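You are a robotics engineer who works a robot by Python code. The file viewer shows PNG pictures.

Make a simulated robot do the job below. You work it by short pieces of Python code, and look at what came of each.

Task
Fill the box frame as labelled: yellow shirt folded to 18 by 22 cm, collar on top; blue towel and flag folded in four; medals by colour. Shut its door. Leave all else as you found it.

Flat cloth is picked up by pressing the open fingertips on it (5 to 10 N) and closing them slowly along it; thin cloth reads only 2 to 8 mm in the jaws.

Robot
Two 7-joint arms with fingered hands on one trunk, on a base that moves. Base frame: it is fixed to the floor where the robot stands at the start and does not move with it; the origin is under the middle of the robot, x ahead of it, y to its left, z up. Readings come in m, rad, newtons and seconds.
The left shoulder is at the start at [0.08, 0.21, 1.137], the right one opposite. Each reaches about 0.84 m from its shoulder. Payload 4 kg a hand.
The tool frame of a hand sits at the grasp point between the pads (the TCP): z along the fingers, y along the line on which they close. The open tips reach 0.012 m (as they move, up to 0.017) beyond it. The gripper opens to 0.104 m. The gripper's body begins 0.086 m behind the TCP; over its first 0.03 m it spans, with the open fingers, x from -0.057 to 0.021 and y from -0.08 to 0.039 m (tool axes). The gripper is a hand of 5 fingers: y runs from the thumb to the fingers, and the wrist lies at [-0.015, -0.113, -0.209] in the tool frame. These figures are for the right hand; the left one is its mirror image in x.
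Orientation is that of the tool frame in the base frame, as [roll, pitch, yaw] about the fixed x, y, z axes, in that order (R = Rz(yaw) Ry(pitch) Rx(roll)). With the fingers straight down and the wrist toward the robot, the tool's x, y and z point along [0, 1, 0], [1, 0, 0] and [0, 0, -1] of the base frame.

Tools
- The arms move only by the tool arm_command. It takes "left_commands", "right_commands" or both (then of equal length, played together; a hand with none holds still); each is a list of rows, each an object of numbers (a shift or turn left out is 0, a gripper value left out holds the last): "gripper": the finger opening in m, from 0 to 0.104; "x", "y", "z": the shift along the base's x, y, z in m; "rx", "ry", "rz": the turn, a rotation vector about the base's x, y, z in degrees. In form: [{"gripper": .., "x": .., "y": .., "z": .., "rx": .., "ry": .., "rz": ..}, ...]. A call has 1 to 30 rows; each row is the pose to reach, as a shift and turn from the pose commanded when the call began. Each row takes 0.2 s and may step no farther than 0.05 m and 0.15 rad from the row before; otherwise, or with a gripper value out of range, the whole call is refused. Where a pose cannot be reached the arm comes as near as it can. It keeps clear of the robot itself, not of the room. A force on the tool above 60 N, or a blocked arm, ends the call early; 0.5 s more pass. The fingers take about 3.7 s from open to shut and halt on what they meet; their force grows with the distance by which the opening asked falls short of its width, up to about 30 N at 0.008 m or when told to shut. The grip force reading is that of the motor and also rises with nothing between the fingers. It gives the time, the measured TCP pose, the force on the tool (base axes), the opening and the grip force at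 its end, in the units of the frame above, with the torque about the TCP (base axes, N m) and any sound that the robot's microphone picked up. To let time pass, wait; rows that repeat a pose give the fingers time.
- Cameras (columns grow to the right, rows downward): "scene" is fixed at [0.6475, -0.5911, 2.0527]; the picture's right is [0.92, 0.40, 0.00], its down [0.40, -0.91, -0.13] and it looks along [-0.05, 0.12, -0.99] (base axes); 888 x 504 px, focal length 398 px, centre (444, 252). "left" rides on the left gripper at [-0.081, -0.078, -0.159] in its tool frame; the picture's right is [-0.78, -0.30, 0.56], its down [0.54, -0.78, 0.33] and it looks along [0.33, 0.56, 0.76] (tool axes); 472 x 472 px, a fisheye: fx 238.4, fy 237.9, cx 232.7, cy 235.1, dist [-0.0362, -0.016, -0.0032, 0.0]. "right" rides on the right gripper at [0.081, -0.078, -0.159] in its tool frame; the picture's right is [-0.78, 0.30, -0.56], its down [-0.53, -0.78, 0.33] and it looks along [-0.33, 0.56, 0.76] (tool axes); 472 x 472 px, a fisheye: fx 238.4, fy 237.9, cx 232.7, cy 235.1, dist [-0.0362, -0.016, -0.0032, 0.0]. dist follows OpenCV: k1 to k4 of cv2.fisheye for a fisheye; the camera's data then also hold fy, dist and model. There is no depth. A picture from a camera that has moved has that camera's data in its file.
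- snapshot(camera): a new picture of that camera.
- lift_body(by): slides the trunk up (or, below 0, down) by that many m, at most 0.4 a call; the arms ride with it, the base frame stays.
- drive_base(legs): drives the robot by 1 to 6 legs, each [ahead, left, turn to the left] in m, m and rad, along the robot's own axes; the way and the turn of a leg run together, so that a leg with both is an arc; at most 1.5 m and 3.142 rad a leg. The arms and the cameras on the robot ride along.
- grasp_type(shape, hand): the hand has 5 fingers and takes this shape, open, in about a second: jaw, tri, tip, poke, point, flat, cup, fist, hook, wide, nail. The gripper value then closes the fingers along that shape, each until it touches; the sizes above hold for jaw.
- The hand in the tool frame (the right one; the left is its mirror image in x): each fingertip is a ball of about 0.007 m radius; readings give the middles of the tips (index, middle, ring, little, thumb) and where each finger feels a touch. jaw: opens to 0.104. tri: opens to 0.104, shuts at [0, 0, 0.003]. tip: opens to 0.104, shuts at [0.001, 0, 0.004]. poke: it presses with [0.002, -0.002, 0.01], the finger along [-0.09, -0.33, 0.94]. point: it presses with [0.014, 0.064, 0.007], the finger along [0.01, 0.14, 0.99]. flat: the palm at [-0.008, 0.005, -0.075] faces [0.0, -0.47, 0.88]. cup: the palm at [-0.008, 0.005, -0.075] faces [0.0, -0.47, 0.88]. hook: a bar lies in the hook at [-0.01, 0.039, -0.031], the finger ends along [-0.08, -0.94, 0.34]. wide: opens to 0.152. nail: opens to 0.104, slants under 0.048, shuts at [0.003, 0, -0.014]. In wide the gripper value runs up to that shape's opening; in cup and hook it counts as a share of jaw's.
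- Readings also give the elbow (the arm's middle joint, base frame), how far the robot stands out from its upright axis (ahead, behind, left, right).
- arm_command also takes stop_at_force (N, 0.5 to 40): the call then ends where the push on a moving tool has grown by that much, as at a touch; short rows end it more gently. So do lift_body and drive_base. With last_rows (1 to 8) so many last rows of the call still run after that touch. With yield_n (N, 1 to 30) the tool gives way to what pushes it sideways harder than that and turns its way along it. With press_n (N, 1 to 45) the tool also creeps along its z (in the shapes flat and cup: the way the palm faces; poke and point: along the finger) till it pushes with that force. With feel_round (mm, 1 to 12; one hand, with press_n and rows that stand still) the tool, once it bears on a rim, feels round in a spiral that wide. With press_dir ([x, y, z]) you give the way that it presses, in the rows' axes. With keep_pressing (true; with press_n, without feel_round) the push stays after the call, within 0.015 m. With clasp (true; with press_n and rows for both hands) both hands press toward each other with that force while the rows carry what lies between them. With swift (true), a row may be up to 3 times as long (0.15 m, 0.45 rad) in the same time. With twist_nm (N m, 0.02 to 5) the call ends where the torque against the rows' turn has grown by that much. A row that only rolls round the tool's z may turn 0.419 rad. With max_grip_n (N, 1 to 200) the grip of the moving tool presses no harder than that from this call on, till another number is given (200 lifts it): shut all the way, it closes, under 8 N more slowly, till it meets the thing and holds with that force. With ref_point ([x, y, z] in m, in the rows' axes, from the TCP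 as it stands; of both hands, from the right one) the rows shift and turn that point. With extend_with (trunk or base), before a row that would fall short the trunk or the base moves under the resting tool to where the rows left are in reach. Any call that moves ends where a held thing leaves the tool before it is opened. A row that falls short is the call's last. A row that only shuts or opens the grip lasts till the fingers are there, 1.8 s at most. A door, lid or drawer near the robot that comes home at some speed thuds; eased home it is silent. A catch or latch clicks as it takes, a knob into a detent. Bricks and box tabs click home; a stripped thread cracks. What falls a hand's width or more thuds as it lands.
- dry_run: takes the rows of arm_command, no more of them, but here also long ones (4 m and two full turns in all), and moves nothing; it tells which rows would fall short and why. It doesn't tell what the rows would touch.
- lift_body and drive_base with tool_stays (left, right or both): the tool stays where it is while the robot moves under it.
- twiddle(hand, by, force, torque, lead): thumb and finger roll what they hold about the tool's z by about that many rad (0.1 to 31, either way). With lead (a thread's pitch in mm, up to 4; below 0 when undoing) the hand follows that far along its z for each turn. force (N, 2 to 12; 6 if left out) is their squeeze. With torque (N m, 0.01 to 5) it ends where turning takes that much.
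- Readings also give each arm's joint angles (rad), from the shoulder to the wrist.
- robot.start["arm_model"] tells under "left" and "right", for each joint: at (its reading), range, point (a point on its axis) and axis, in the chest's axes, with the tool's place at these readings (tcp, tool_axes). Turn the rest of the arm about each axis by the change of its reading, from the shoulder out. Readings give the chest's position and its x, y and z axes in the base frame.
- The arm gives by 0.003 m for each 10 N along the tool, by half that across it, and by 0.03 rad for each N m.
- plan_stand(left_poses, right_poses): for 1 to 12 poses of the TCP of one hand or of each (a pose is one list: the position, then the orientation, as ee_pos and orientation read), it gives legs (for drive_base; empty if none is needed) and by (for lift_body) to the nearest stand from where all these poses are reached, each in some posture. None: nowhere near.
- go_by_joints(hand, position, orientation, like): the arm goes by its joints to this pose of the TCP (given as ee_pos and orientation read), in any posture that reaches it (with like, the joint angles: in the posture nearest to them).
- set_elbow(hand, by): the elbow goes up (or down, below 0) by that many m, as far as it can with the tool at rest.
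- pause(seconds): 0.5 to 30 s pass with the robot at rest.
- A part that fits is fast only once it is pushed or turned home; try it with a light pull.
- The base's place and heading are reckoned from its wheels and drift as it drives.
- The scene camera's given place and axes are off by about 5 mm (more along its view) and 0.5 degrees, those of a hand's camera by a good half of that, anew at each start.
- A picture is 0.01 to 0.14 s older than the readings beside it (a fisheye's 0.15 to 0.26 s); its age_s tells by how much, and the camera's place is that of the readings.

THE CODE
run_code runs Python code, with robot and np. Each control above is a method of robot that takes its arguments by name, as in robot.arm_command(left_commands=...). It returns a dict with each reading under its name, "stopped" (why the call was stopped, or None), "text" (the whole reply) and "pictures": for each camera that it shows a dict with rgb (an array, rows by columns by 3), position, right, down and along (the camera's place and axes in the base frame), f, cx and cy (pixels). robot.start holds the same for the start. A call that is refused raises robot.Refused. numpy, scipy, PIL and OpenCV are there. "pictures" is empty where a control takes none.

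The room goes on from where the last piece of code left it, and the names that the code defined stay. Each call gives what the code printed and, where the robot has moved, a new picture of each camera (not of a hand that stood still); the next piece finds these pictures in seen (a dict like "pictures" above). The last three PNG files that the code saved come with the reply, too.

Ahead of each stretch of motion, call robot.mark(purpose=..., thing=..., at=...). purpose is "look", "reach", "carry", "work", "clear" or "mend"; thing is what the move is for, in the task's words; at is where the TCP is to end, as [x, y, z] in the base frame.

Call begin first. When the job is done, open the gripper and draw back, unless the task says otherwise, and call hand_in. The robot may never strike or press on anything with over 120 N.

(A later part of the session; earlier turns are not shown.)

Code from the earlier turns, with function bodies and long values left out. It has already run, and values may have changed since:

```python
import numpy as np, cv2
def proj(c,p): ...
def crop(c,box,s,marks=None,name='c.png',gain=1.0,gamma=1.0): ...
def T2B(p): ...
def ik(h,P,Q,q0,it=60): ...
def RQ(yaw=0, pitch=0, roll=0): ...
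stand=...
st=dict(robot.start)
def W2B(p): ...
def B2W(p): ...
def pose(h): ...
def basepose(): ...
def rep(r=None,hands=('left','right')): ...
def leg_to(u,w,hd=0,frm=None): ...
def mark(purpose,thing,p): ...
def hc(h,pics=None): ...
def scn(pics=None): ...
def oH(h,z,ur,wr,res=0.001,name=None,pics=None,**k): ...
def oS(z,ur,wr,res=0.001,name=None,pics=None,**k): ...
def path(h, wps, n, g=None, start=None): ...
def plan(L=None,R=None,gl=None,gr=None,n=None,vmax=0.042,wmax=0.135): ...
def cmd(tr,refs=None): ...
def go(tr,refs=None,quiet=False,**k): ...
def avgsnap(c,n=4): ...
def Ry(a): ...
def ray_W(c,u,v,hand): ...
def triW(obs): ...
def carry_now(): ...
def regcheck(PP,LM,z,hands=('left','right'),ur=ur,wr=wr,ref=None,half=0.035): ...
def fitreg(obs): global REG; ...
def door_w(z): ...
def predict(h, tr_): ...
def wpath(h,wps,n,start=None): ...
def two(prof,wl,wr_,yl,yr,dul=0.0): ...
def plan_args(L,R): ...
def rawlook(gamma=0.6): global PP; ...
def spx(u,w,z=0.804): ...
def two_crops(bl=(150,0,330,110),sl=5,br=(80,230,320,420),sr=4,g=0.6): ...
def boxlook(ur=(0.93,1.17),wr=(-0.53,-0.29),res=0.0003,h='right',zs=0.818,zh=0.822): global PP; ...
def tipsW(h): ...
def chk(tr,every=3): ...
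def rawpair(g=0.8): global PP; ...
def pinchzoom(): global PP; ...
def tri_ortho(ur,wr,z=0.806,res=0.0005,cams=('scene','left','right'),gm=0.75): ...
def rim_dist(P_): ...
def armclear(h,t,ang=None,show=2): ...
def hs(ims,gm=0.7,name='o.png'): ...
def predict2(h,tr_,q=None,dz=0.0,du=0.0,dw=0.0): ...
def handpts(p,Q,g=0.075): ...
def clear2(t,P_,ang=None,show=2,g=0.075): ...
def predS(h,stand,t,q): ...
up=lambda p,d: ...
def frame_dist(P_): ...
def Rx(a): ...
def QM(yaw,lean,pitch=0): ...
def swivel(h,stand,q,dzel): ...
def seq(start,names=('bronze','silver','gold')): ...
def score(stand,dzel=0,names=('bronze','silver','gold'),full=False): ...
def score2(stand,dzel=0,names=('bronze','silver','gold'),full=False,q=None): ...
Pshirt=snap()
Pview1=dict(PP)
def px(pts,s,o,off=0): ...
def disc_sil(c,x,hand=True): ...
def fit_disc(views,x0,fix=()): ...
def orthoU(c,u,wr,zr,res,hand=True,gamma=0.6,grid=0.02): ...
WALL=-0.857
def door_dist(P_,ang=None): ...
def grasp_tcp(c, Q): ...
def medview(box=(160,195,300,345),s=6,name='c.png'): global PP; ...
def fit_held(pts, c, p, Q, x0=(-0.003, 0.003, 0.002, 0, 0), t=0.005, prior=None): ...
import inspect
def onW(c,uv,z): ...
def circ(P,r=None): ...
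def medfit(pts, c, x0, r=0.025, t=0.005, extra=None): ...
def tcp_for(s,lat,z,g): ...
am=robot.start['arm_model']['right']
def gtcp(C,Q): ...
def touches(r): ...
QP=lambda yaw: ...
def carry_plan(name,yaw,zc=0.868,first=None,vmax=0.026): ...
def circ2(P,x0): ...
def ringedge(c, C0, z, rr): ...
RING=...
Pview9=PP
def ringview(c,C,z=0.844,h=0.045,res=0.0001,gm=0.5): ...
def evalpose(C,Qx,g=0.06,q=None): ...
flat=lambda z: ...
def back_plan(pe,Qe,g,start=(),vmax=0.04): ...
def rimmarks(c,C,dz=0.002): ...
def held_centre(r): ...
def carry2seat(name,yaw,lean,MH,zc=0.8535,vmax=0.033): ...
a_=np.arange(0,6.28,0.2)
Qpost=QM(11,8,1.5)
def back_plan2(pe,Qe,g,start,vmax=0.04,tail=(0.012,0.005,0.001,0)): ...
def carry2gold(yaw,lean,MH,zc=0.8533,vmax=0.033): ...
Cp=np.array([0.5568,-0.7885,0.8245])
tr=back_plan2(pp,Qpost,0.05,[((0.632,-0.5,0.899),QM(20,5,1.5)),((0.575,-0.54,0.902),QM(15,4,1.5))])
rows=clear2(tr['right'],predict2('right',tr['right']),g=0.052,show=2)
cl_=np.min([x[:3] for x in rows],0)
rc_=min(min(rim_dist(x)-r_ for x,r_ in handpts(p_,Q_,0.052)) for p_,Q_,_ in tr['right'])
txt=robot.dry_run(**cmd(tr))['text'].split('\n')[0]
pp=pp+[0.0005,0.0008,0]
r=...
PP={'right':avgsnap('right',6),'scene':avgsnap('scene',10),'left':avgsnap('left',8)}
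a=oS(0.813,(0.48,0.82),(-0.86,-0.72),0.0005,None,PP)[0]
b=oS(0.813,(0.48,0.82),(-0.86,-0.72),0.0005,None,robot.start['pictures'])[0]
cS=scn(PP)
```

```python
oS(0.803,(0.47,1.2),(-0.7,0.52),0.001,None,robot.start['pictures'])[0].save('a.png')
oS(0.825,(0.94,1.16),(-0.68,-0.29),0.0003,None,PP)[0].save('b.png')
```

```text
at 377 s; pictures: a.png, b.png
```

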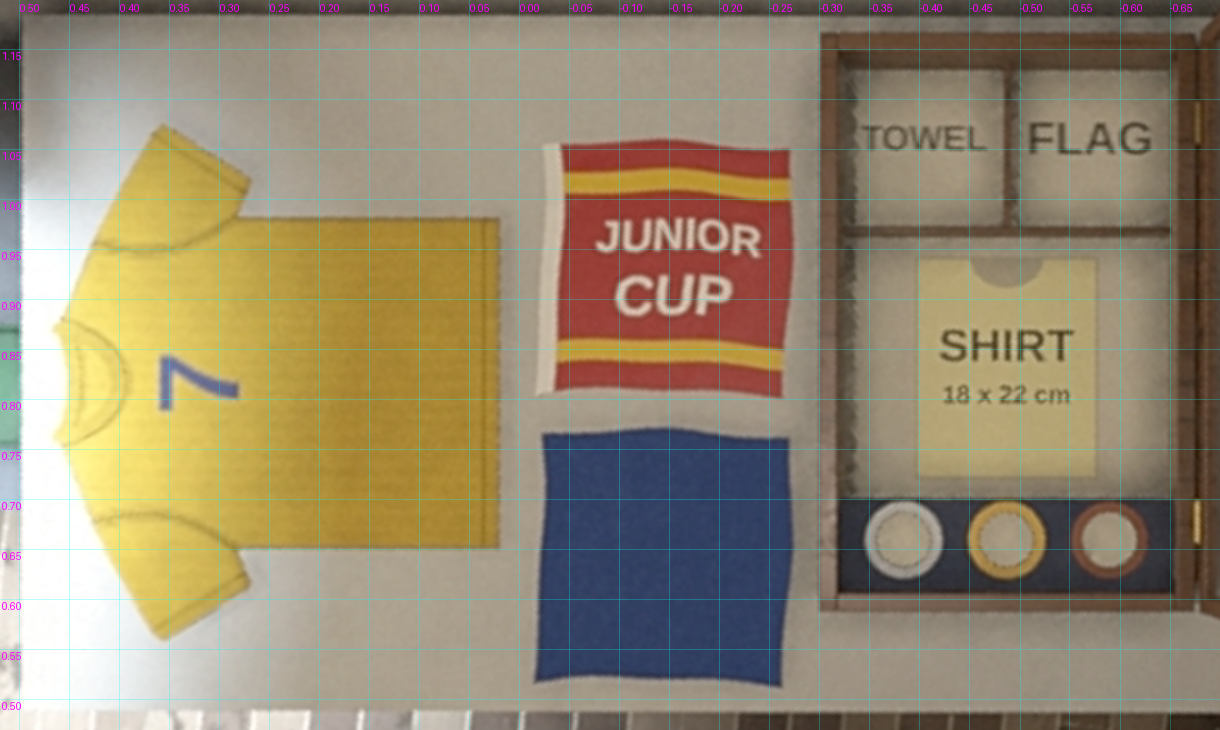

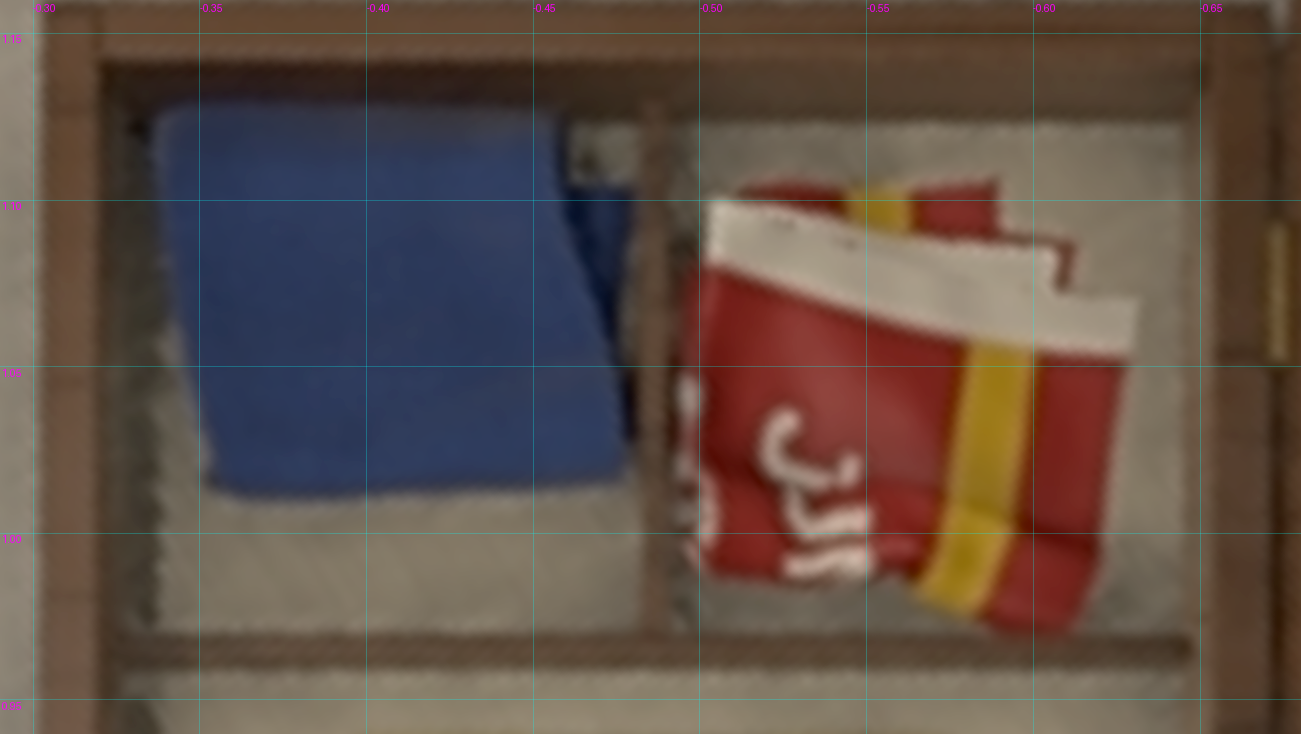

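```python
Cf=np.array([1.04,-0.56,0.82])
ims=[]
for V,h in ((Pview1,'right'),(Pview9,'right'),(PP,'left'),(Pshirt,'right'),(Pshirt,'left')):
    try:
        c=hc(h,V);uv=proj(c,W2B(Cf));print(h,np.round(B2W(c['position']),2),uv.round())
        ims.append(crop(V[h],(int(uv[0])-45,int(uv[1])-45,int(uv[0])+45,int(uv[1])+45),7,None,None))
    except Exception as e: print(e)
hs(ims[:3],0.6,'a.png');hs(ims[3:],0.6,'b.png')
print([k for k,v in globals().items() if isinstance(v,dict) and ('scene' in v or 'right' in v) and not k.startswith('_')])
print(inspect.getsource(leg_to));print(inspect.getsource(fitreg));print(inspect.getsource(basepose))
```

```text
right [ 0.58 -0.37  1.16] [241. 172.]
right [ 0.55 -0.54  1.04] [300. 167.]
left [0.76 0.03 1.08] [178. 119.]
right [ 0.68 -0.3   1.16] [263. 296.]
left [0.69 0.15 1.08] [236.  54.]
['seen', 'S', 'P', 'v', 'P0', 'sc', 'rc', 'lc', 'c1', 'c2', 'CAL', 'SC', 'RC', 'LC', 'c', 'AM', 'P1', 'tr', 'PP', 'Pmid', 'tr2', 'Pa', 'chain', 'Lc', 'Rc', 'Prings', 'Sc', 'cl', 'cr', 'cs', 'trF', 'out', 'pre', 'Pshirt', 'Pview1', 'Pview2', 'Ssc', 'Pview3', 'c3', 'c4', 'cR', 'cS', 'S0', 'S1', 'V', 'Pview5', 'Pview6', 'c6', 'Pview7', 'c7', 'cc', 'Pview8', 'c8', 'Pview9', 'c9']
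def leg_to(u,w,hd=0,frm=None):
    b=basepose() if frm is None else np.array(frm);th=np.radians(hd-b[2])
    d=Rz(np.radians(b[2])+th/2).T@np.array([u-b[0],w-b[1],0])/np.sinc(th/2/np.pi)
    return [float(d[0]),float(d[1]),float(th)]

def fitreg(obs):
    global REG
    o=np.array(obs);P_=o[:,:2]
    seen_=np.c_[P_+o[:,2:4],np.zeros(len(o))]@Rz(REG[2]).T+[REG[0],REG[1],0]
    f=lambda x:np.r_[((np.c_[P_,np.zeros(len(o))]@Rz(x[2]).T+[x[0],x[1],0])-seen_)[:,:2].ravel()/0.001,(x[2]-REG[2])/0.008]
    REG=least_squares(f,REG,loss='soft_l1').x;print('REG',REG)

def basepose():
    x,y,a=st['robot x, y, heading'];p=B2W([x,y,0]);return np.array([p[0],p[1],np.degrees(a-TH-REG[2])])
at 377 s; pictures: a.png, b.png
```

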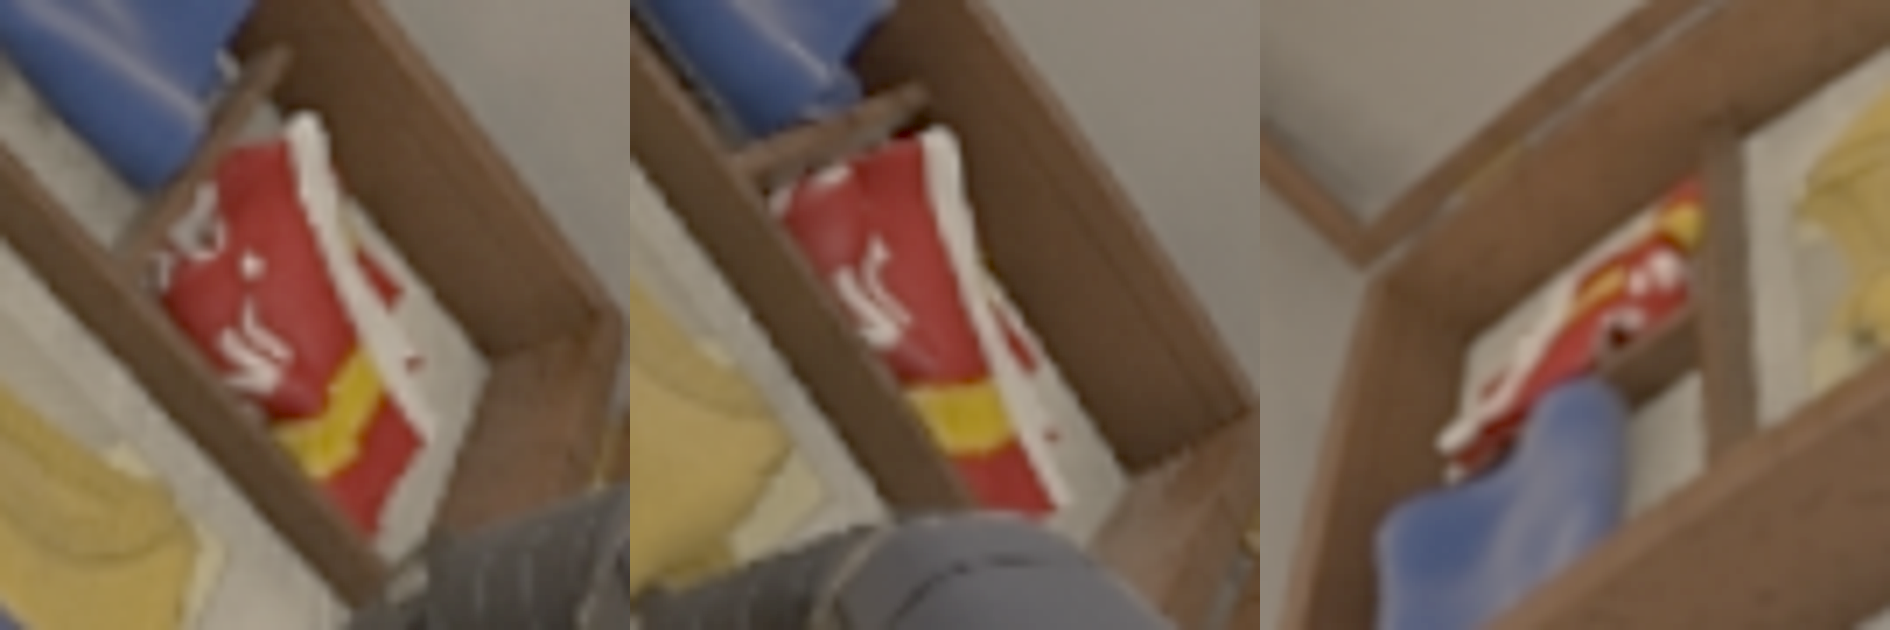

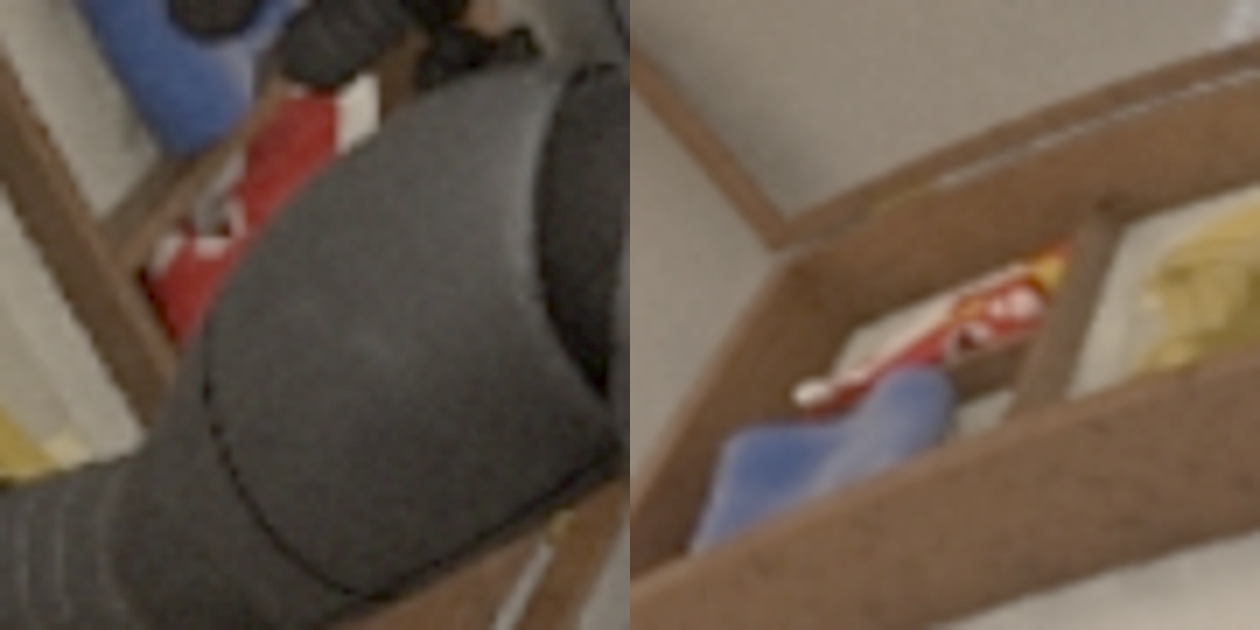

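```python
cS=scn(PP);c1=hc('right',Pview1);c9=hc('right',Pview9)
o1=(proj(c1,W2B(Cf)).astype(int)-45);o9=(proj(c9,W2B(Cf)).astype(int)-45)
def spx_(u,w,z=0.825): return proj(cS,T2B(np.array([u,w,z])))
feat={'corner1':((1.0705,-0.632),(450,425),(1075-630,500)),'white/red right':((1.053,-0.629),(427,440),(1057-630,510)),'corner3':((1.087,-0.612),(425,362),(1060-630,435)),'corner4':((1.106,-0.589),(403,297),(1035-630,368)),
 'far left':((1.10,-0.503),(303,113),(935-630,127)),'white/red left':((1.081,-0.502),(288,138),(920-630,140)),'yellow far r':((1.056,-0.601),(385,392),(1020-630,447)),'yellow far l':((1.058,-0.581),(360,345),(992-630,380))}
for k,(s_,a1,a9) in feat.items():
    q1=px([a1],7,o1)[0];q9=px([a9],7,o9)[0]
    P_,e=triW([(cS,*spx_(*s_)),(c1,*q1),(c9,*q9)]);print(k,np.round(P_,4),e)
crop(Pview1['right'],(215,135,275,215),12,None,'a.png',gamma=0.55)
crop(PP['scene'],(485,345,555,412),14,None,'b.png',gamma=0.6)
```

```text
corner1 [ 1.0751 -0.636   0.8058] [0.0018, 0.0029, 0.0019]
white/red right [ 1.0585 -0.6319  0.8047] [0.0005, 0.0012, 0.001]
corner3 [ 1.0919 -0.6154  0.8059] [0.0015, 0.0014, 0.0002]
corner4 [ 1.1112 -0.5929  0.8047] [0.0023, 0.0025, 0.0006]
far left [ 1.0969 -0.5032  0.8339] [0.0006, 0.0015, 0.0011]
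white/red left [ 1.0782 -0.5036  0.8336] [0.0018, 0.0015, 0.0005]
yellow far r [ 1.061  -0.6058  0.804 ] [0.0027, 0.0007, 0.002]
yellow far l [ 1.0617 -0.5834  0.8093] [0.0012, 0.001, 0.0002]
at 377 s; pictures: a.png, b.png
```

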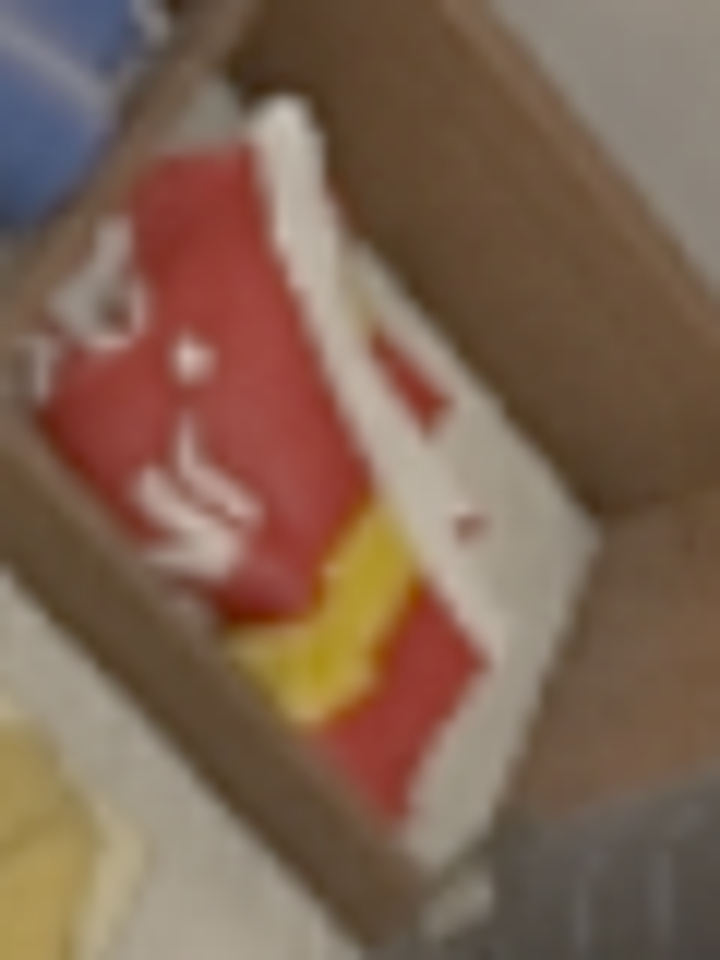

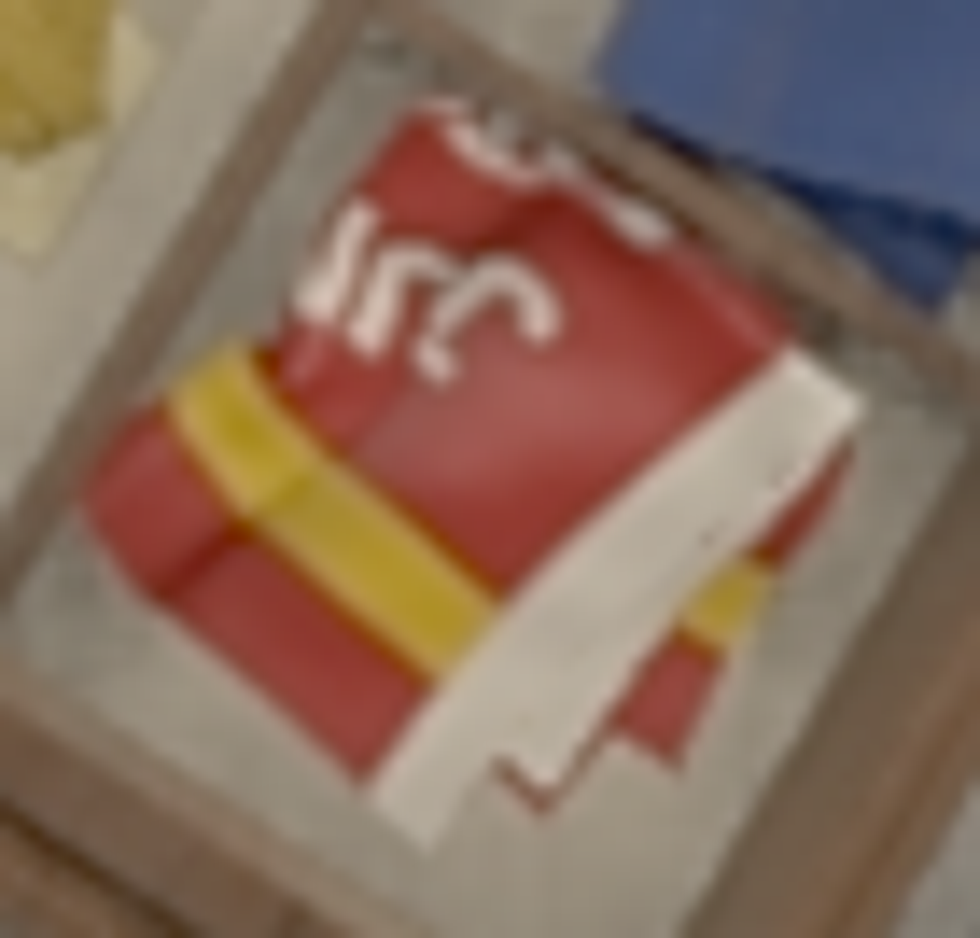

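```python
b=basepose();print(b)
mk=[proj(cS,T2B(np.array([b[0],b[1],z]))) for z in np.arange(0.2,1.3,0.1)]
for rr in (0.1,):
    mk+=[proj(cS,T2B(np.array([b[0]+rr*np.cos(a),b[1]+rr*np.sin(a),0.8]))) for a in np.arange(0,6.28,0.3)]
crop(PP['scene'],(200,0,560,330),3,mk,'a.png',gamma=0.55)
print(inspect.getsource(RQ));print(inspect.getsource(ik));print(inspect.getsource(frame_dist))
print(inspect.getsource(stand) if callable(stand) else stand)
A=np.array(st['chest axes']).T;o=np.array(st['chest position']);print('shoulder',B2W(o+A@np.array(am['point'][1])),B2W(o))
```

```text
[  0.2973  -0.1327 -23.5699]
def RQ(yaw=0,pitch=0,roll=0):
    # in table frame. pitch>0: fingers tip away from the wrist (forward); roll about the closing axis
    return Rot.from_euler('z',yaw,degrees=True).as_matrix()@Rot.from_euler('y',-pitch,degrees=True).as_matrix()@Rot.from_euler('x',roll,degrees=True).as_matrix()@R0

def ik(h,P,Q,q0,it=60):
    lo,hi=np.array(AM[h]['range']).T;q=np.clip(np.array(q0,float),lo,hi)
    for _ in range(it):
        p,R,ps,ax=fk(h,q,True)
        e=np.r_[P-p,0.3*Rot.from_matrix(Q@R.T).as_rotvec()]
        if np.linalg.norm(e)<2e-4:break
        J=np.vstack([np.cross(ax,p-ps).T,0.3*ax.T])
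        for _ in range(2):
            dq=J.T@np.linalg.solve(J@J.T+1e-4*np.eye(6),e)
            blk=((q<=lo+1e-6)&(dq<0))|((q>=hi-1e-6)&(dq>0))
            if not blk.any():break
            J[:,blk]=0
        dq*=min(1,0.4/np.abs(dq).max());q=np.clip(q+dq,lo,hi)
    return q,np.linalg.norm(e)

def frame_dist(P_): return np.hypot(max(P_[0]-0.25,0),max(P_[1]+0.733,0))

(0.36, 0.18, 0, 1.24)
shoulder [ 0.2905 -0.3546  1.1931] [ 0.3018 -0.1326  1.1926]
at 377 s; pictures: a.png
```

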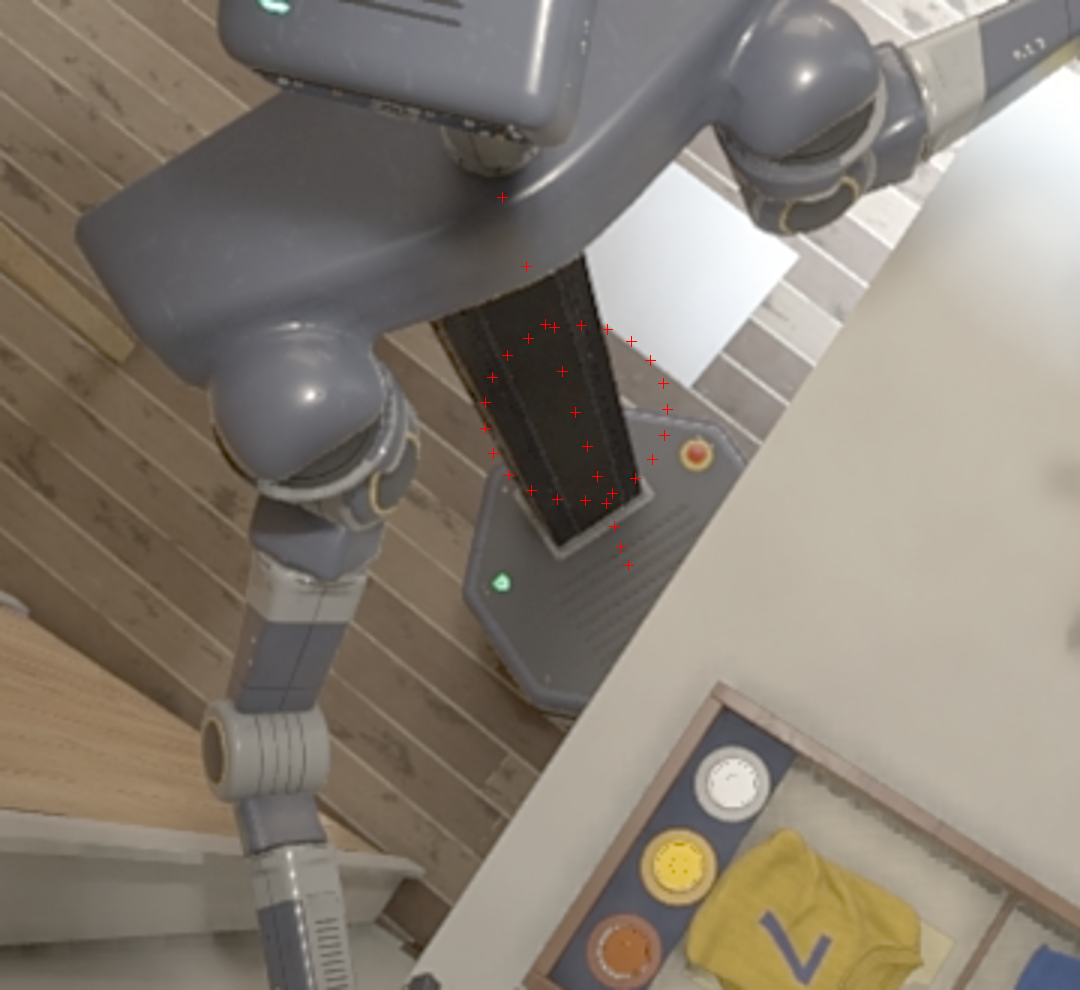

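```python
HINGE=np.array([-0.668,0.872])
KN=np.array([0.751,-0.761,1.2])
def knob_at(ang,K=None,H=None,a0=100.6):
    K=KN if K is None else K;H=HINGE if H is None else H
    d=K[1:]-H;t=np.radians(ang-a0);R_=np.array([[np.cos(t),-np.sin(t)],[np.sin(t),np.cos(t)]])
    return np.r_[K[0],H+R_@d]
print(knob_at(0),knob_at(50))
p,Q=pose('right')
t1=plan(R=[(p+[-0.001,0,0.026],Q),((0.575,-0.783,0.872),QM(8,6,1.5)),((0.525,-0.75,0.885),QM(7,5,1.5)),((0.508,-0.675,0.9),QM(5,5,2)),((0.53,-0.6,0.915),QM(2,8,4)),((0.6,-0.535,0.935),QM(-3,14,8)),((0.68,-0.5,0.945),QM(-7,19,10))],vmax=0.04)['right']
P1_=predict2('right',t1);rows=clear2(t1,P1_,g=0.04,show=3);q1_=P1_[-1][3]
for ahead in (0.12,0.15,0.18):
    du,dw=ahead*np.cos(np.radians(-23.57)),ahead*np.sin(np.radians(-23.57));print('AHEAD',ahead)
    s0_=(t1[-1][0]+[du,dw,0],t1[-1][1]);Qf=QM(-15,30,15)
    t2=path('right',[((0.98,-0.58,0.91),Qf),((1.04,-0.615,0.82),Qf),((1.07,-0.61,0.82),Qf)],14,start=s0_)
    P2_=predict2('right',t2,q=q1_,du=du,dw=dw);rows=clear2(t2,P2_,g=0.02,show=7)
    Qk=QM(0,0,0)
    t3=path('right',[((1.0,-0.58,0.92),Qf),((0.85,-0.6,1.12),QM(-5,12,5)),((0.77,-0.69,1.27),Qk),((0.751,-0.761,1.25),Qk),(KN,Qk)],16,start=(t2[-1][0],Qf))
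    P3_=predict2('right',t3,q=P2_[-1][3],du=du,dw=dw);rows=clear2(t3,P3_,g=0.04,show=5)
    t4=[(knob_at(a),Qk,None) for a in np.linspace(100.6,0,16)]
    P4_=predict2('right',t4,q=P3_[-1][3],du=du,dw=dw)
    for x in P4_[::3]: print('   el',x[0].round(2),x[3].round(2),round(x[2],4))
```

```text
[ 0.751  -0.3285  0.9031] [ 0.751  -0.4736  1.1521]
door 0.027 wall 0.017 frame 0.087 [ 0.65 -0.79  0.85] el [ 0.3  -0.6   1.01] [ 1.04  0.97 -0.9   0.93  1.21 -1.17 -1.09] 0.0000
door 0.052 wall 0.018 frame 0.075 [ 0.59 -0.78  0.87] el [ 0.26 -0.59  1.01] [ 1.21  0.94 -0.9   1.1   1.2  -1.29 -1.03] 0.0000
door 0.035 wall 0.067 frame 0.061 [ 0.52 -0.73  0.89] el [ 0.21 -0.54  0.97] [ 1.48  0.79 -0.94  1.48  1.16 -1.46 -0.93] 0.0000
door 0.031 wall 0.184 frame 0.136 [ 0.52 -0.63  0.91] el [ 0.21 -0.47  0.93] [ 1.66  0.54 -1.07  1.97  0.96 -1.56 -0.69] 0.0000
door 0.087 wall 0.262 frame 0.222 [ 0.58 -0.55  0.93] el [ 0.24 -0.45  0.91] [ 1.5   0.39 -1.25  2.22  0.54 -1.49 -0.36] 0.0001
door 0.127 wall 0.300 frame 0.181 [ 0.65 -0.51  0.94] el [ 0.29 -0.5   0.93] [ 1.06  0.5  -1.24  2.16  0.21 -1.48  0.04] 0.0000
door 0.139 wall 0.284 frame 0.171 [ 0.68 -0.5   0.94] el [ 0.32 -0.51  0.94] [ 0.86  0.58 -1.2   2.08  0.11 -1.49  0.18] 0.0000
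AHEAD 0.12
door 0.092 wall 0.230 frame 0.195 [ 0.81 -0.55  0.94] el [ 0.44 -0.57  0.95] [ 0.79  0.62 -1.18  2.02  0.09 -1.48  0.22] 0.0000
door 0.061 wall 0.238 frame 0.312 [ 0.98 -0.58  0.91] el [ 0.58 -0.56  1.01] [ 0.24  0.94 -1.08  1.18 -0.13 -1.22  0.58] 0.0000
door 0.019 wall 0.209 frame 0.408 [ 1.07 -0.61  0.82] el [ 0.65 -0.49  1.05] [-0.13  1.11 -1.04  0.28 -0.15 -0.7   0.8 ] 0.0001
door 0.026 wall 0.215 frame 0.383 [ 1.06 -0.6   0.84] el [ 0.63 -0.51  1.04] [-0.03  1.06 -1.04  0.52 -0.14 -0.84  0.75] 0.0000
door 0.046 wall 0.204 frame 0.284 [ 0.93 -0.58  1.01] el [ 0.56 -0.59  1.03] [ 0.39  1.03 -0.92  1.51  0.21 -1.46  0.29] 0.0001
door 0.017 wall 0.131 frame 0.243 [ 0.79 -0.65  1.25] el [ 0.55 -0.67  1.18] [ 0.64  1.6  -0.4   1.3   1.02 -2.01 -0.07] 0.0000
door 0.000 wall 0.036 frame 0.186 [ 0.75 -0.76  1.2 ] el [ 0.49 -0.69  1.16] [ 0.83  1.53 -0.41  1.09  1.09 -1.91 -0.39] 0.0000
door 0.000 wall 0.036 frame 0.186 [ 0.75 -0.76  1.2 ] el [ 0.49 -0.69  1.16] [ 0.83  1.53 -0.41  1.09  1.09 -1.91 -0.39] 0.0000
   el [ 0.49 -0.69  1.16] [ 0.83  1.53 -0.41  1.09  1.09 -1.91 -0.39] 0.0
   el [ 0.5  -0.68  1.15] [ 0.79  1.5  -0.47  1.48  1.21 -2.    0.02] 0.0
   el [ 0.53 -0.67  1.14] [ 0.69  1.46 -0.58  1.81  1.27 -2.01  0.42] 0.0
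   el [ 0.56 -0.64  1.11] [ 0.52  1.34 -0.78  2.06  1.13 -1.97  0.75] 0.0
   el [ 0.57 -0.61  1.06] [ 0.43  1.13 -1.14  2.18  0.8  -1.84  0.94] 0.0
   el [ 0.52 -0.6   1.  ] [ 0.52  0.88 -1.57  2.12  0.39 -1.57  0.99] 0.0
AHEAD 0.15
door 0.082 wall 0.219 frame 0.210 [ 0.83 -0.56  0.94] el [ 0.47 -0.58  0.94] [ 0.8   0.62 -1.19  2.03  0.09 -1.49  0.22] 0.0000
door 0.057 wall 0.225 frame 0.317 [ 0.99 -0.58  0.9 ] el [ 0.59 -0.57  0.99] [ 0.28  0.88 -1.11  1.28 -0.17 -1.26  0.59] 0.0000
door 0.019 wall 0.209 frame 0.387 [ 1.07 -0.61  0.82] el [ 0.65 -0.53  1.02] [ 0.    1.01 -1.07  0.59 -0.18 -0.85  0.79] 0.0000
door 0.026 wall 0.215 frame 0.371 [ 1.06 -0.6   0.84] el [ 0.64 -0.54  1.02] [ 0.07  0.98 -1.07  0.76 -0.17 -0.95  0.74] 0.0000
door 0.029 wall 0.191 frame 0.292 [ 0.93 -0.58  1.01] el [ 0.58 -0.61  1.02] [ 0.43  0.98 -0.94  1.64  0.19 -1.53  0.3 ] 0.0001
door 0.001 wall 0.105 frame 0.235 [ 0.79 -0.65  1.25] el [ 0.54 -0.69  1.19] [ 0.74  1.61 -0.46  1.42  1.17 -2.01  0.03] 0.0000
door 0.000 wall 0.036 frame 0.178 [ 0.75 -0.76  1.2 ] el [ 0.49 -0.71  1.16] [ 0.94  1.51 -0.48  1.21  1.22 -1.92 -0.31] 0.0000
door 0.000 wall 0.036 frame 0.178 [ 0.75 -0.76  1.2 ] el [ 0.49 -0.71  1.16] [ 0.94  1.51 -0.48  1.21  1.22 -1.92 -0.31] 0.0000
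   el [ 0.49 -0.71  1.16] [ 0.94  1.51 -0.48  1.21  1.22 -1.92 -0.31] 0.0
   el [ 0.5  -0.7   1.16] [ 0.88  1.5  -0.49  1.58  1.33 -2.01  0.1 ] 0.0
   el [ 0.54 -0.69  1.15] [ 0.76  1.49 -0.58  1.9   1.38 -2.01  0.51] 0.0
   el [ 0.58 -0.67  1.13] [ 0.58  1.41 -0.8   2.15  1.24 -1.96  0.87] 0.0
   el [ 0.6  -0.64  1.09] [ 0.44  1.23 -1.21  2.27  0.87 -1.83  1.1 ] 0.0
   el [ 0.57 -0.63  1.03] [ 0.49  1.   -1.7   2.2   0.42 -1.58  1.2 ] 0.0
AHEAD 0.18
door 0.070 wall 0.208 frame 0.226 [ 0.86 -0.57  0.94] el [ 0.5  -0.59  0.94] [ 0.8   0.61 -1.19  2.03  0.08 -1.49  0.22] 0.0000
door 0.044 wall 0.215 frame 0.322 [ 1.   -0.59  0.89] el [ 0.6  -0.58  0.98] [ 0.33  0.81 -1.14  1.37 -0.21 -1.29  0.6 ] 0.0000
door 0.019 wall 0.209 frame 0.379 [ 1.07 -0.61  0.82] el [ 0.65 -0.56  1.01] [ 0.1   0.93 -1.1   0.81 -0.21 -0.96  0.78] 0.0000
door 0.026 wall 0.215 frame 0.367 [ 1.06 -0.6   0.84] el [ 0.64 -0.56  1.  ] [ 0.15  0.9  -1.11  0.95 -0.21 -1.05  0.73] 0.0000
door 0.015 wall 0.181 frame 0.302 [ 0.93 -0.58  1.01] el [ 0.59 -0.62  1.  ] [ 0.47  0.93 -0.96  1.76  0.17 -1.6   0.31] 0.0002
door -0.008 wall 0.083 frame 0.233 [ 0.79 -0.65  1.25] el [ 0.54 -0.71  1.19] [ 0.84  1.62 -0.49  1.52  1.3  -2.01  0.11] 0.0000
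door 0.000 wall 0.036 frame 0.174 [ 0.75 -0.76  1.2 ] el [ 0.48 -0.72  1.16] [ 1.04  1.5  -0.52  1.32  1.33 -1.93 -0.26] 0.0000
door 0.000 wall 0.036 frame 0.174 [ 0.75 -0.76  1.2 ] el [ 0.48 -0.72  1.16] [ 1.04  1.5  -0.52  1.32  1.33 -1.93 -0.26] 0.0000
   el [ 0.48 -0.72  1.16] [ 1.04  1.5  -0.52  1.32  1.33 -1.93 -0.26] 0.0
   el [ 0.5  -0.72  1.16] [ 0.97  1.51 -0.5   1.67  1.44 -2.01  0.16] 0.0001
   el [ 0.54 -0.71  1.16] [ 0.83  1.52 -0.58  1.99  1.49 -2.    0.6 ] 0.0
   el [ 0.6  -0.69  1.16] [ 0.63  1.49 -0.81  2.24  1.36 -1.93  1.  ] 0.0
   el [ 0.64 -0.66  1.12] [ 0.44  1.36 -1.28  2.36  0.96 -1.8   1.29] 0.0001
   el [ 0.63 -0.64  1.07] [ 0.42  1.15 -1.82  2.27  0.45 -1.59  1.44] 0.0
at 377 s; pictures: none, as the robot has not moved
```

```python
def armdoor(P_,t,angs):
    out=[]
    for (E,Wr,e,q),(p,Q,_),a in zip(P_,t,angs):
        pts=list(zip([E+(Wr-E)*s for s in np.linspace(0,1,9)],[0.06,0.05,0.04,0.04,0.04,0.04,0.038,0.04,0.045]))+handpts(p,Q,0.03)[:5]
        out.append((min(door_dist(x,a)-r_-0.012 for x,r_ in pts),min(x[1]-WALL-r_ for x,r_ in pts),min(frame_dist(x)-r_ for x,r_ in pts),e,abs(q[5]),q[3]))
    o=np.array(out);return 'door %.3f wall %.3f frame %.3f err %.4f q6max %.2f q4 %.2f..%.2f'%(o[:,0].min(),o[:,1].min(),o[:,2].min(),o[:,3].max(),o[:,4].max(),o[:,5].min(),o[:,5].max())
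angs=np.linspace(100.6,0,16)
for ahead in (0.0,0.125):
  du,dw=ahead*np.cos(np.radians(-23.57)),ahead*np.sin(np.radians(-23.57))
  for dz in (0,0.12,0.2,0.26):
    for pit in (0,15,30):
        Qk=QM(0,0,pit);q0=np.array([0.8,1.2,-0.7,1.1,1.1,-1.6,-0.5])
        t4=[(knob_at(a),Qk,None) for a in angs]
        P4_=predict2('right',t4,q=q0,du=du,dw=dw,dz=dz)
        print(ahead,dz,pit,armdoor(P4_,t4,angs),P4_[0][0].round(2),P4_[8][0].round(2),P4_[-1][0].round(2))
```

```text
0.0 0 0 door 0.056 wall 0.036 frame 0.160 err 0.0001 q6max 1.79 q4 0.30..1.78 [ 0.45 -0.6   1.25] [ 0.47 -0.59  1.13] [ 0.43 -0.53  1.  ]
0.0 0 15 door 0.058 wall 0.036 frame 0.126 err 0.0001 q6max 1.60 q4 0.73..1.97 [ 0.41 -0.63  1.18] [ 0.43 -0.6   1.09] [ 0.37 -0.51  0.95]
0.0 0 30 door 0.038 wall 0.036 frame 0.110 err 0.0001 q6max 1.39 q4 0.98..2.11 [ 0.39 -0.63  1.12] [ 0.4  -0.58  1.02] [ 0.28 -0.4   0.9 ]
0.0 0.12 0 door 0.077 wall 0.036 frame 0.137 err 0.0001 q6max 1.64 q4 0.66..1.75 [ 0.42 -0.62  1.27] [ 0.43 -0.57  1.16] [ 0.38 -0.49  1.06]
0.0 0.12 15 door 0.068 wall 0.036 frame 0.115 err 0.0001 q6max 1.44 q4 0.93..1.93 [ 0.39 -0.62  1.21] [ 0.38 -0.55  1.11] [ 0.3  -0.42  1.02]
0.0 0.12 30 door 0.038 wall 0.036 frame 0.112 err 0.0001 q6max 1.22 q4 1.08..2.03 [ 0.36 -0.6   1.16] [ 0.34 -0.49  1.05] [ 0.25 -0.31  1.02]
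0.0 0.2 0 door 0.090 wall 0.036 frame 0.132 err 0.0001 q6max 1.51 q4 0.73..1.70 [ 0.41 -0.62  1.3 ] [ 0.4  -0.55  1.19] [ 0.36 -0.46  1.12]
0.0 0.2 15 door 0.068 wall 0.036 frame 0.118 err 0.0002 q6max 1.31 q4 0.95..1.86 [ 0.37 -0.6   1.25] [ 0.35 -0.5   1.14] [ 0.29 -0.39  1.09]
0.0 0.2 30 door 0.038 wall 0.036 frame 0.123 err 0.0001 q6max 1.10 q4 1.05..1.92 [ 0.35 -0.58  1.21] [ 0.3  -0.42  1.1 ] [ 0.26 -0.33  1.1 ]
0.0 0.26 0 door 0.090 wall 0.036 frame 0.133 err 0.0001 q6max 1.40 q4 0.72..1.64 [ 0.4  -0.61  1.33] [ 0.37 -0.52  1.22] [ 0.36 -0.44  1.17]
0.0 0.26 15 door 0.068 wall 0.036 frame 0.124 err 0.0001 q6max 1.20 q4 0.91..1.77 [ 0.37 -0.59  1.28] [ 0.32 -0.46  1.17] [ 0.3  -0.39  1.15]
0.0 0.26 30 door 0.038 wall 0.036 frame 0.134 err 0.0002 q6max 1.02 q4 0.98..1.81 [ 0.35 -0.57  1.25] [ 0.29 -0.38  1.15] [ 0.28 -0.36  1.15]
0.125 0 0 door 0.021 wall 0.036 frame 0.166 err 0.0000 q6max 2.01 q4 1.11..2.20 [ 0.47 -0.7   1.17] [ 0.55 -0.66  1.13] [ 0.53 -0.6   1.01]
0.125 0 15 door 0.035 wall 0.036 frame 0.142 err 0.0001 q6max 1.83 q4 1.31..2.38 [ 0.45 -0.69  1.12] [ 0.52 -0.66  1.09] [ 0.48 -0.61  0.98]
0.125 0 30 door 0.038 wall 0.036 frame 0.130 err 0.0002 q6max 1.64 q4 1.47..2.52 [ 0.43 -0.68  1.07] [ 0.48 -0.64  1.02] [ 0.38 -0.58  0.95]
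0.125 0.12 0 door 0.045 wall 0.036 frame 0.143 err 0.0001 q6max 1.87 q4 1.32..2.21 [ 0.45 -0.68  1.2 ] [ 0.5  -0.62  1.13] [ 0.42 -0.54  1.04]
0.125 0.12 15 door 0.049 wall 0.036 frame 0.127 err 0.0002 q6max 1.67 q4 1.47..2.37 [ 0.42 -0.66  1.15] [ 0.44 -0.58  1.07] [ 0.36 -0.53  1.05]
0.125 0.12 30 door 0.038 wall 0.036 frame 0.132 err 0.0002 q6max 1.46 q4 1.56..2.45 [ 0.41 -0.62  1.11] [ 0.39 -0.43  1.01] [ 0.26 -0.28  1.08]
0.125 0.2 0 door 0.061 wall 0.036 frame 0.135 err 0.0001 q6max 1.73 q4 1.37..2.17 [ 0.43 -0.66  1.23] [ 0.44 -0.56  1.14] [ 0.38 -0.5   1.11]
0.125 0.2 15 door 0.061 wall 0.036 frame 0.131 err 0.0002 q6max 1.54 q4 1.49..2.29 [ 0.41 -0.62  1.19] [ 0.39 -0.42  1.09] [ 0.31 -0.25  1.15]
0.125 0.2 30 door 0.038 wall 0.036 frame 0.149 err 0.0001 q6max 1.35 q4 1.54..2.32 [ 0.4  -0.58  1.15] [ 0.38 -0.27  1.12] [ 0.27 -0.3   1.14]
0.125 0.26 0 door 0.075 wall 0.036 frame 0.136 err 0.0001 q6max 1.62 q4 1.36..2.10 [ 0.42 -0.63  1.26] [ 0.4  -0.49  1.16] [ 0.35 -0.28  1.18]
0.125 0.26 15 door 0.068 wall 0.036 frame 0.142 err 0.0002 q6max 1.43 q4 1.45..2.19 [ 0.4  -0.6   1.22] [ 0.38 -0.31  1.17] [ 0.33 -0.26  1.2 ]
0.125 0.26 30 door 0.038 wall 0.036 frame 0.166 err 0.0001 q6max 1.27 q4 1.30..2.18 [ 0.39 -0.56  1.19] [ 0.38 -0.23  1.21] [ 0.35 -0.23  1.22]
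at 377 s; pictures: none, as the robot has not moved
```

```python
p,Q=pose('right')
t1=plan(R=[(p+[-0.001,0,0.026],Q),((0.575,-0.783,0.872),QM(8,6,1.5)),((0.525,-0.75,0.885),QM(7,5,1.5)),((0.508,-0.675,0.9),QM(5,5,2)),((0.53,-0.6,0.915),QM(2,8,4)),((0.6,-0.535,0.935),QM(-3,14,8)),((0.70,-0.5,0.945),QM(-8,20,10))],vmax=0.04)['right']
t1=[(p,Q,0.030),(p,Q,0.036),(p+[0,0,0.006],Q,0.036)]+t1
rows=clear2(t1,predict2('right',t1),g=0.04,show=0);cl_=np.min([x[:3] for x in rows],0);print(len(rows),cl_,np.round([x[0] for x in t1[:7]],3).tolist())
rc_=min(min(rim_dist(x)-r_ for x,r_ in handpts(p_,Q_,0.04)) for p_,Q_,_ in t1);print('rim',rc_)
txt=robot.dry_run(**cmd({'right':t1}))['text'].split('\n')[0];print(txt)
if cl_.min()>0.012 and rc_>0.01 and 'every row' in txt:
    mark('clear','medal stand',t1[-1][0])
    r=go({'right':t1})
    if r['stopped'] is None:
        mark('reach','flag',t1[-1][0]+[0.1146,-0.05,0])
        r=robot.drive_base(legs=[[0.125,0,0]]);rep(r,('left','right'))
```

```text
21 [0.0272 0.0173 0.0554] [[0.646, -0.786, 0.828], [0.646, -0.786, 0.828], [0.646, -0.786, 0.834], [0.646, -0.786, 0.846], [0.643, -0.786, 0.857], [0.622, -0.785, 0.864], [0.588, -0.784, 0.869]]
rim 0.0521458825446321
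every row is in reach
stopped: None t 383.1
  > right joints allow a turn about the tool's z of: [3.491, -3.84]
right [ 0.7    -0.4998  0.9445] [ -7.9   9.9 -20.2] F [ 0.5 -0.3 -0.4] g 0.0348 0.2 el [ 0.34 -0.51  0.94] q [ 0.74  0.61 -1.14  2.02  0.06 -1.51  0.21]
base [  0.297  -0.133 -23.57 ] chest z 1.192
stopped: None t 385.1
left [ 0.9781 -0.073   0.929 ] [-78.1   0.1  -0.1] F [-1.7 -0.9  0.8] g 0.0395 0.0 el [0.74 0.23 1.19] q [ 1.33  1.54 -1.73  1.54  2.06 -0.97 -0.94]
right [ 0.8182 -0.5496  0.9447] [ -7.9   9.9 -20.2] F [ 2.  -0.7  0.4] g 0.0348 0.0 el [ 0.46 -0.56  0.94] q [ 0.74  0.61 -1.14  2.02  0.06 -1.51  0.21]
base [  0.417  -0.179 -23.226] chest z 1.192
at 385 s; pictures: scene, right, left
```

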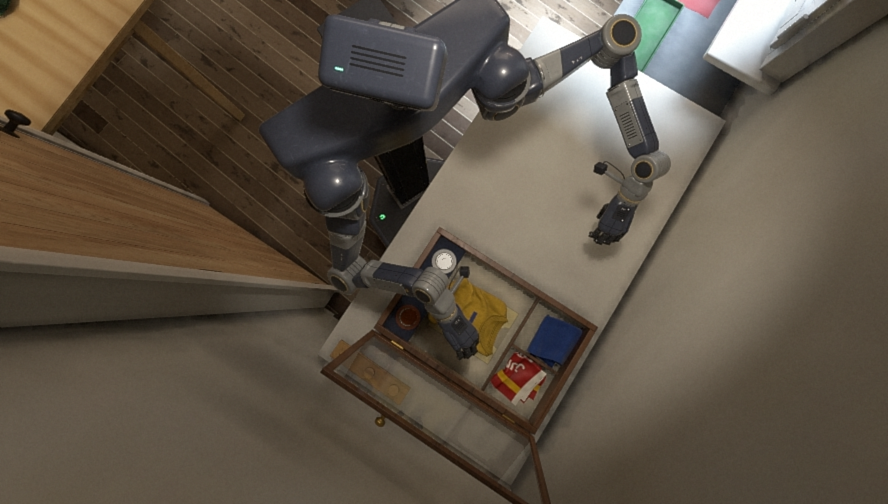

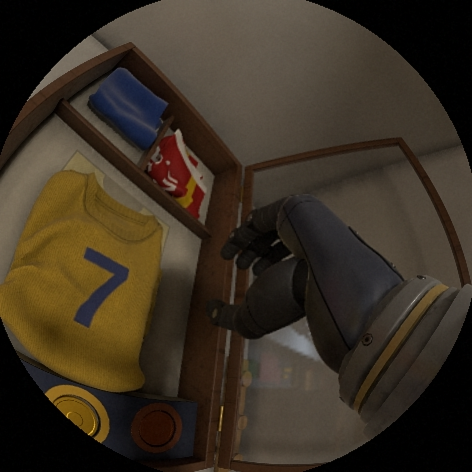

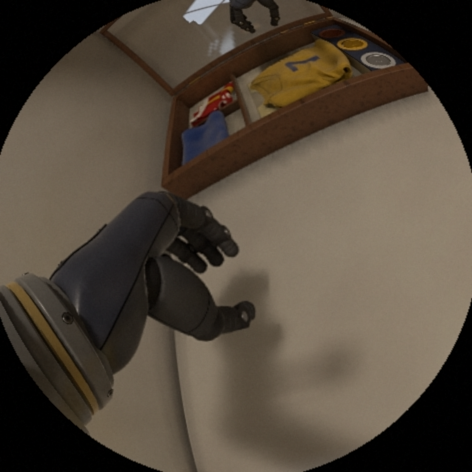

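```python
mark('reach','flag',(1.04,-0.62,0.82))
r=robot.grasp_type(shape='poke',hand='right');rep(r,('right',));print(st['right_fingertips'])
PP={'right':avgsnap('right',12),'scene':avgsnap('scene',8)};cc=hc('right',PP)
crop(PP['right'],(0,0,472,472),2,None,'a.png',gamma=0.6)
e=ringedge(cc,RING['bronze'],0.844,(0.031,0.045));print('bronze ring',circ2([onW(cc,q,0.844) for q in e],RING['bronze']))
a=oH(0.806,(0.94,1.16),(-0.68,-0.46),0.0004,None,PP) if False else None
```

```text
stopped: None t 386.7
right [ 0.8181 -0.5498  0.9445] [ -7.9   9.9 -20.2] F [ 2.  -0.3  0. ] g 0.0 0.1 el [ 0.46 -0.56  0.94] q [ 0.74  0.61 -1.14  2.02  0.06 -1.51  0.21]
base [  0.417  -0.179 -23.226] chest z 1.192
[[0.0022, 0.0039, 0.0036], [-0.0083, -0.0043, -0.0457], [-0.0247, -0.0085, -0.0501], [-0.0392, -0.009, -0.0549], [0.0105, 0.0018, -0.0394]]
bronze ring (array([ 0.6618, -0.5869,  0.0373]), 0.0013)
at 387 s; pictures: scene, right, a.png
```

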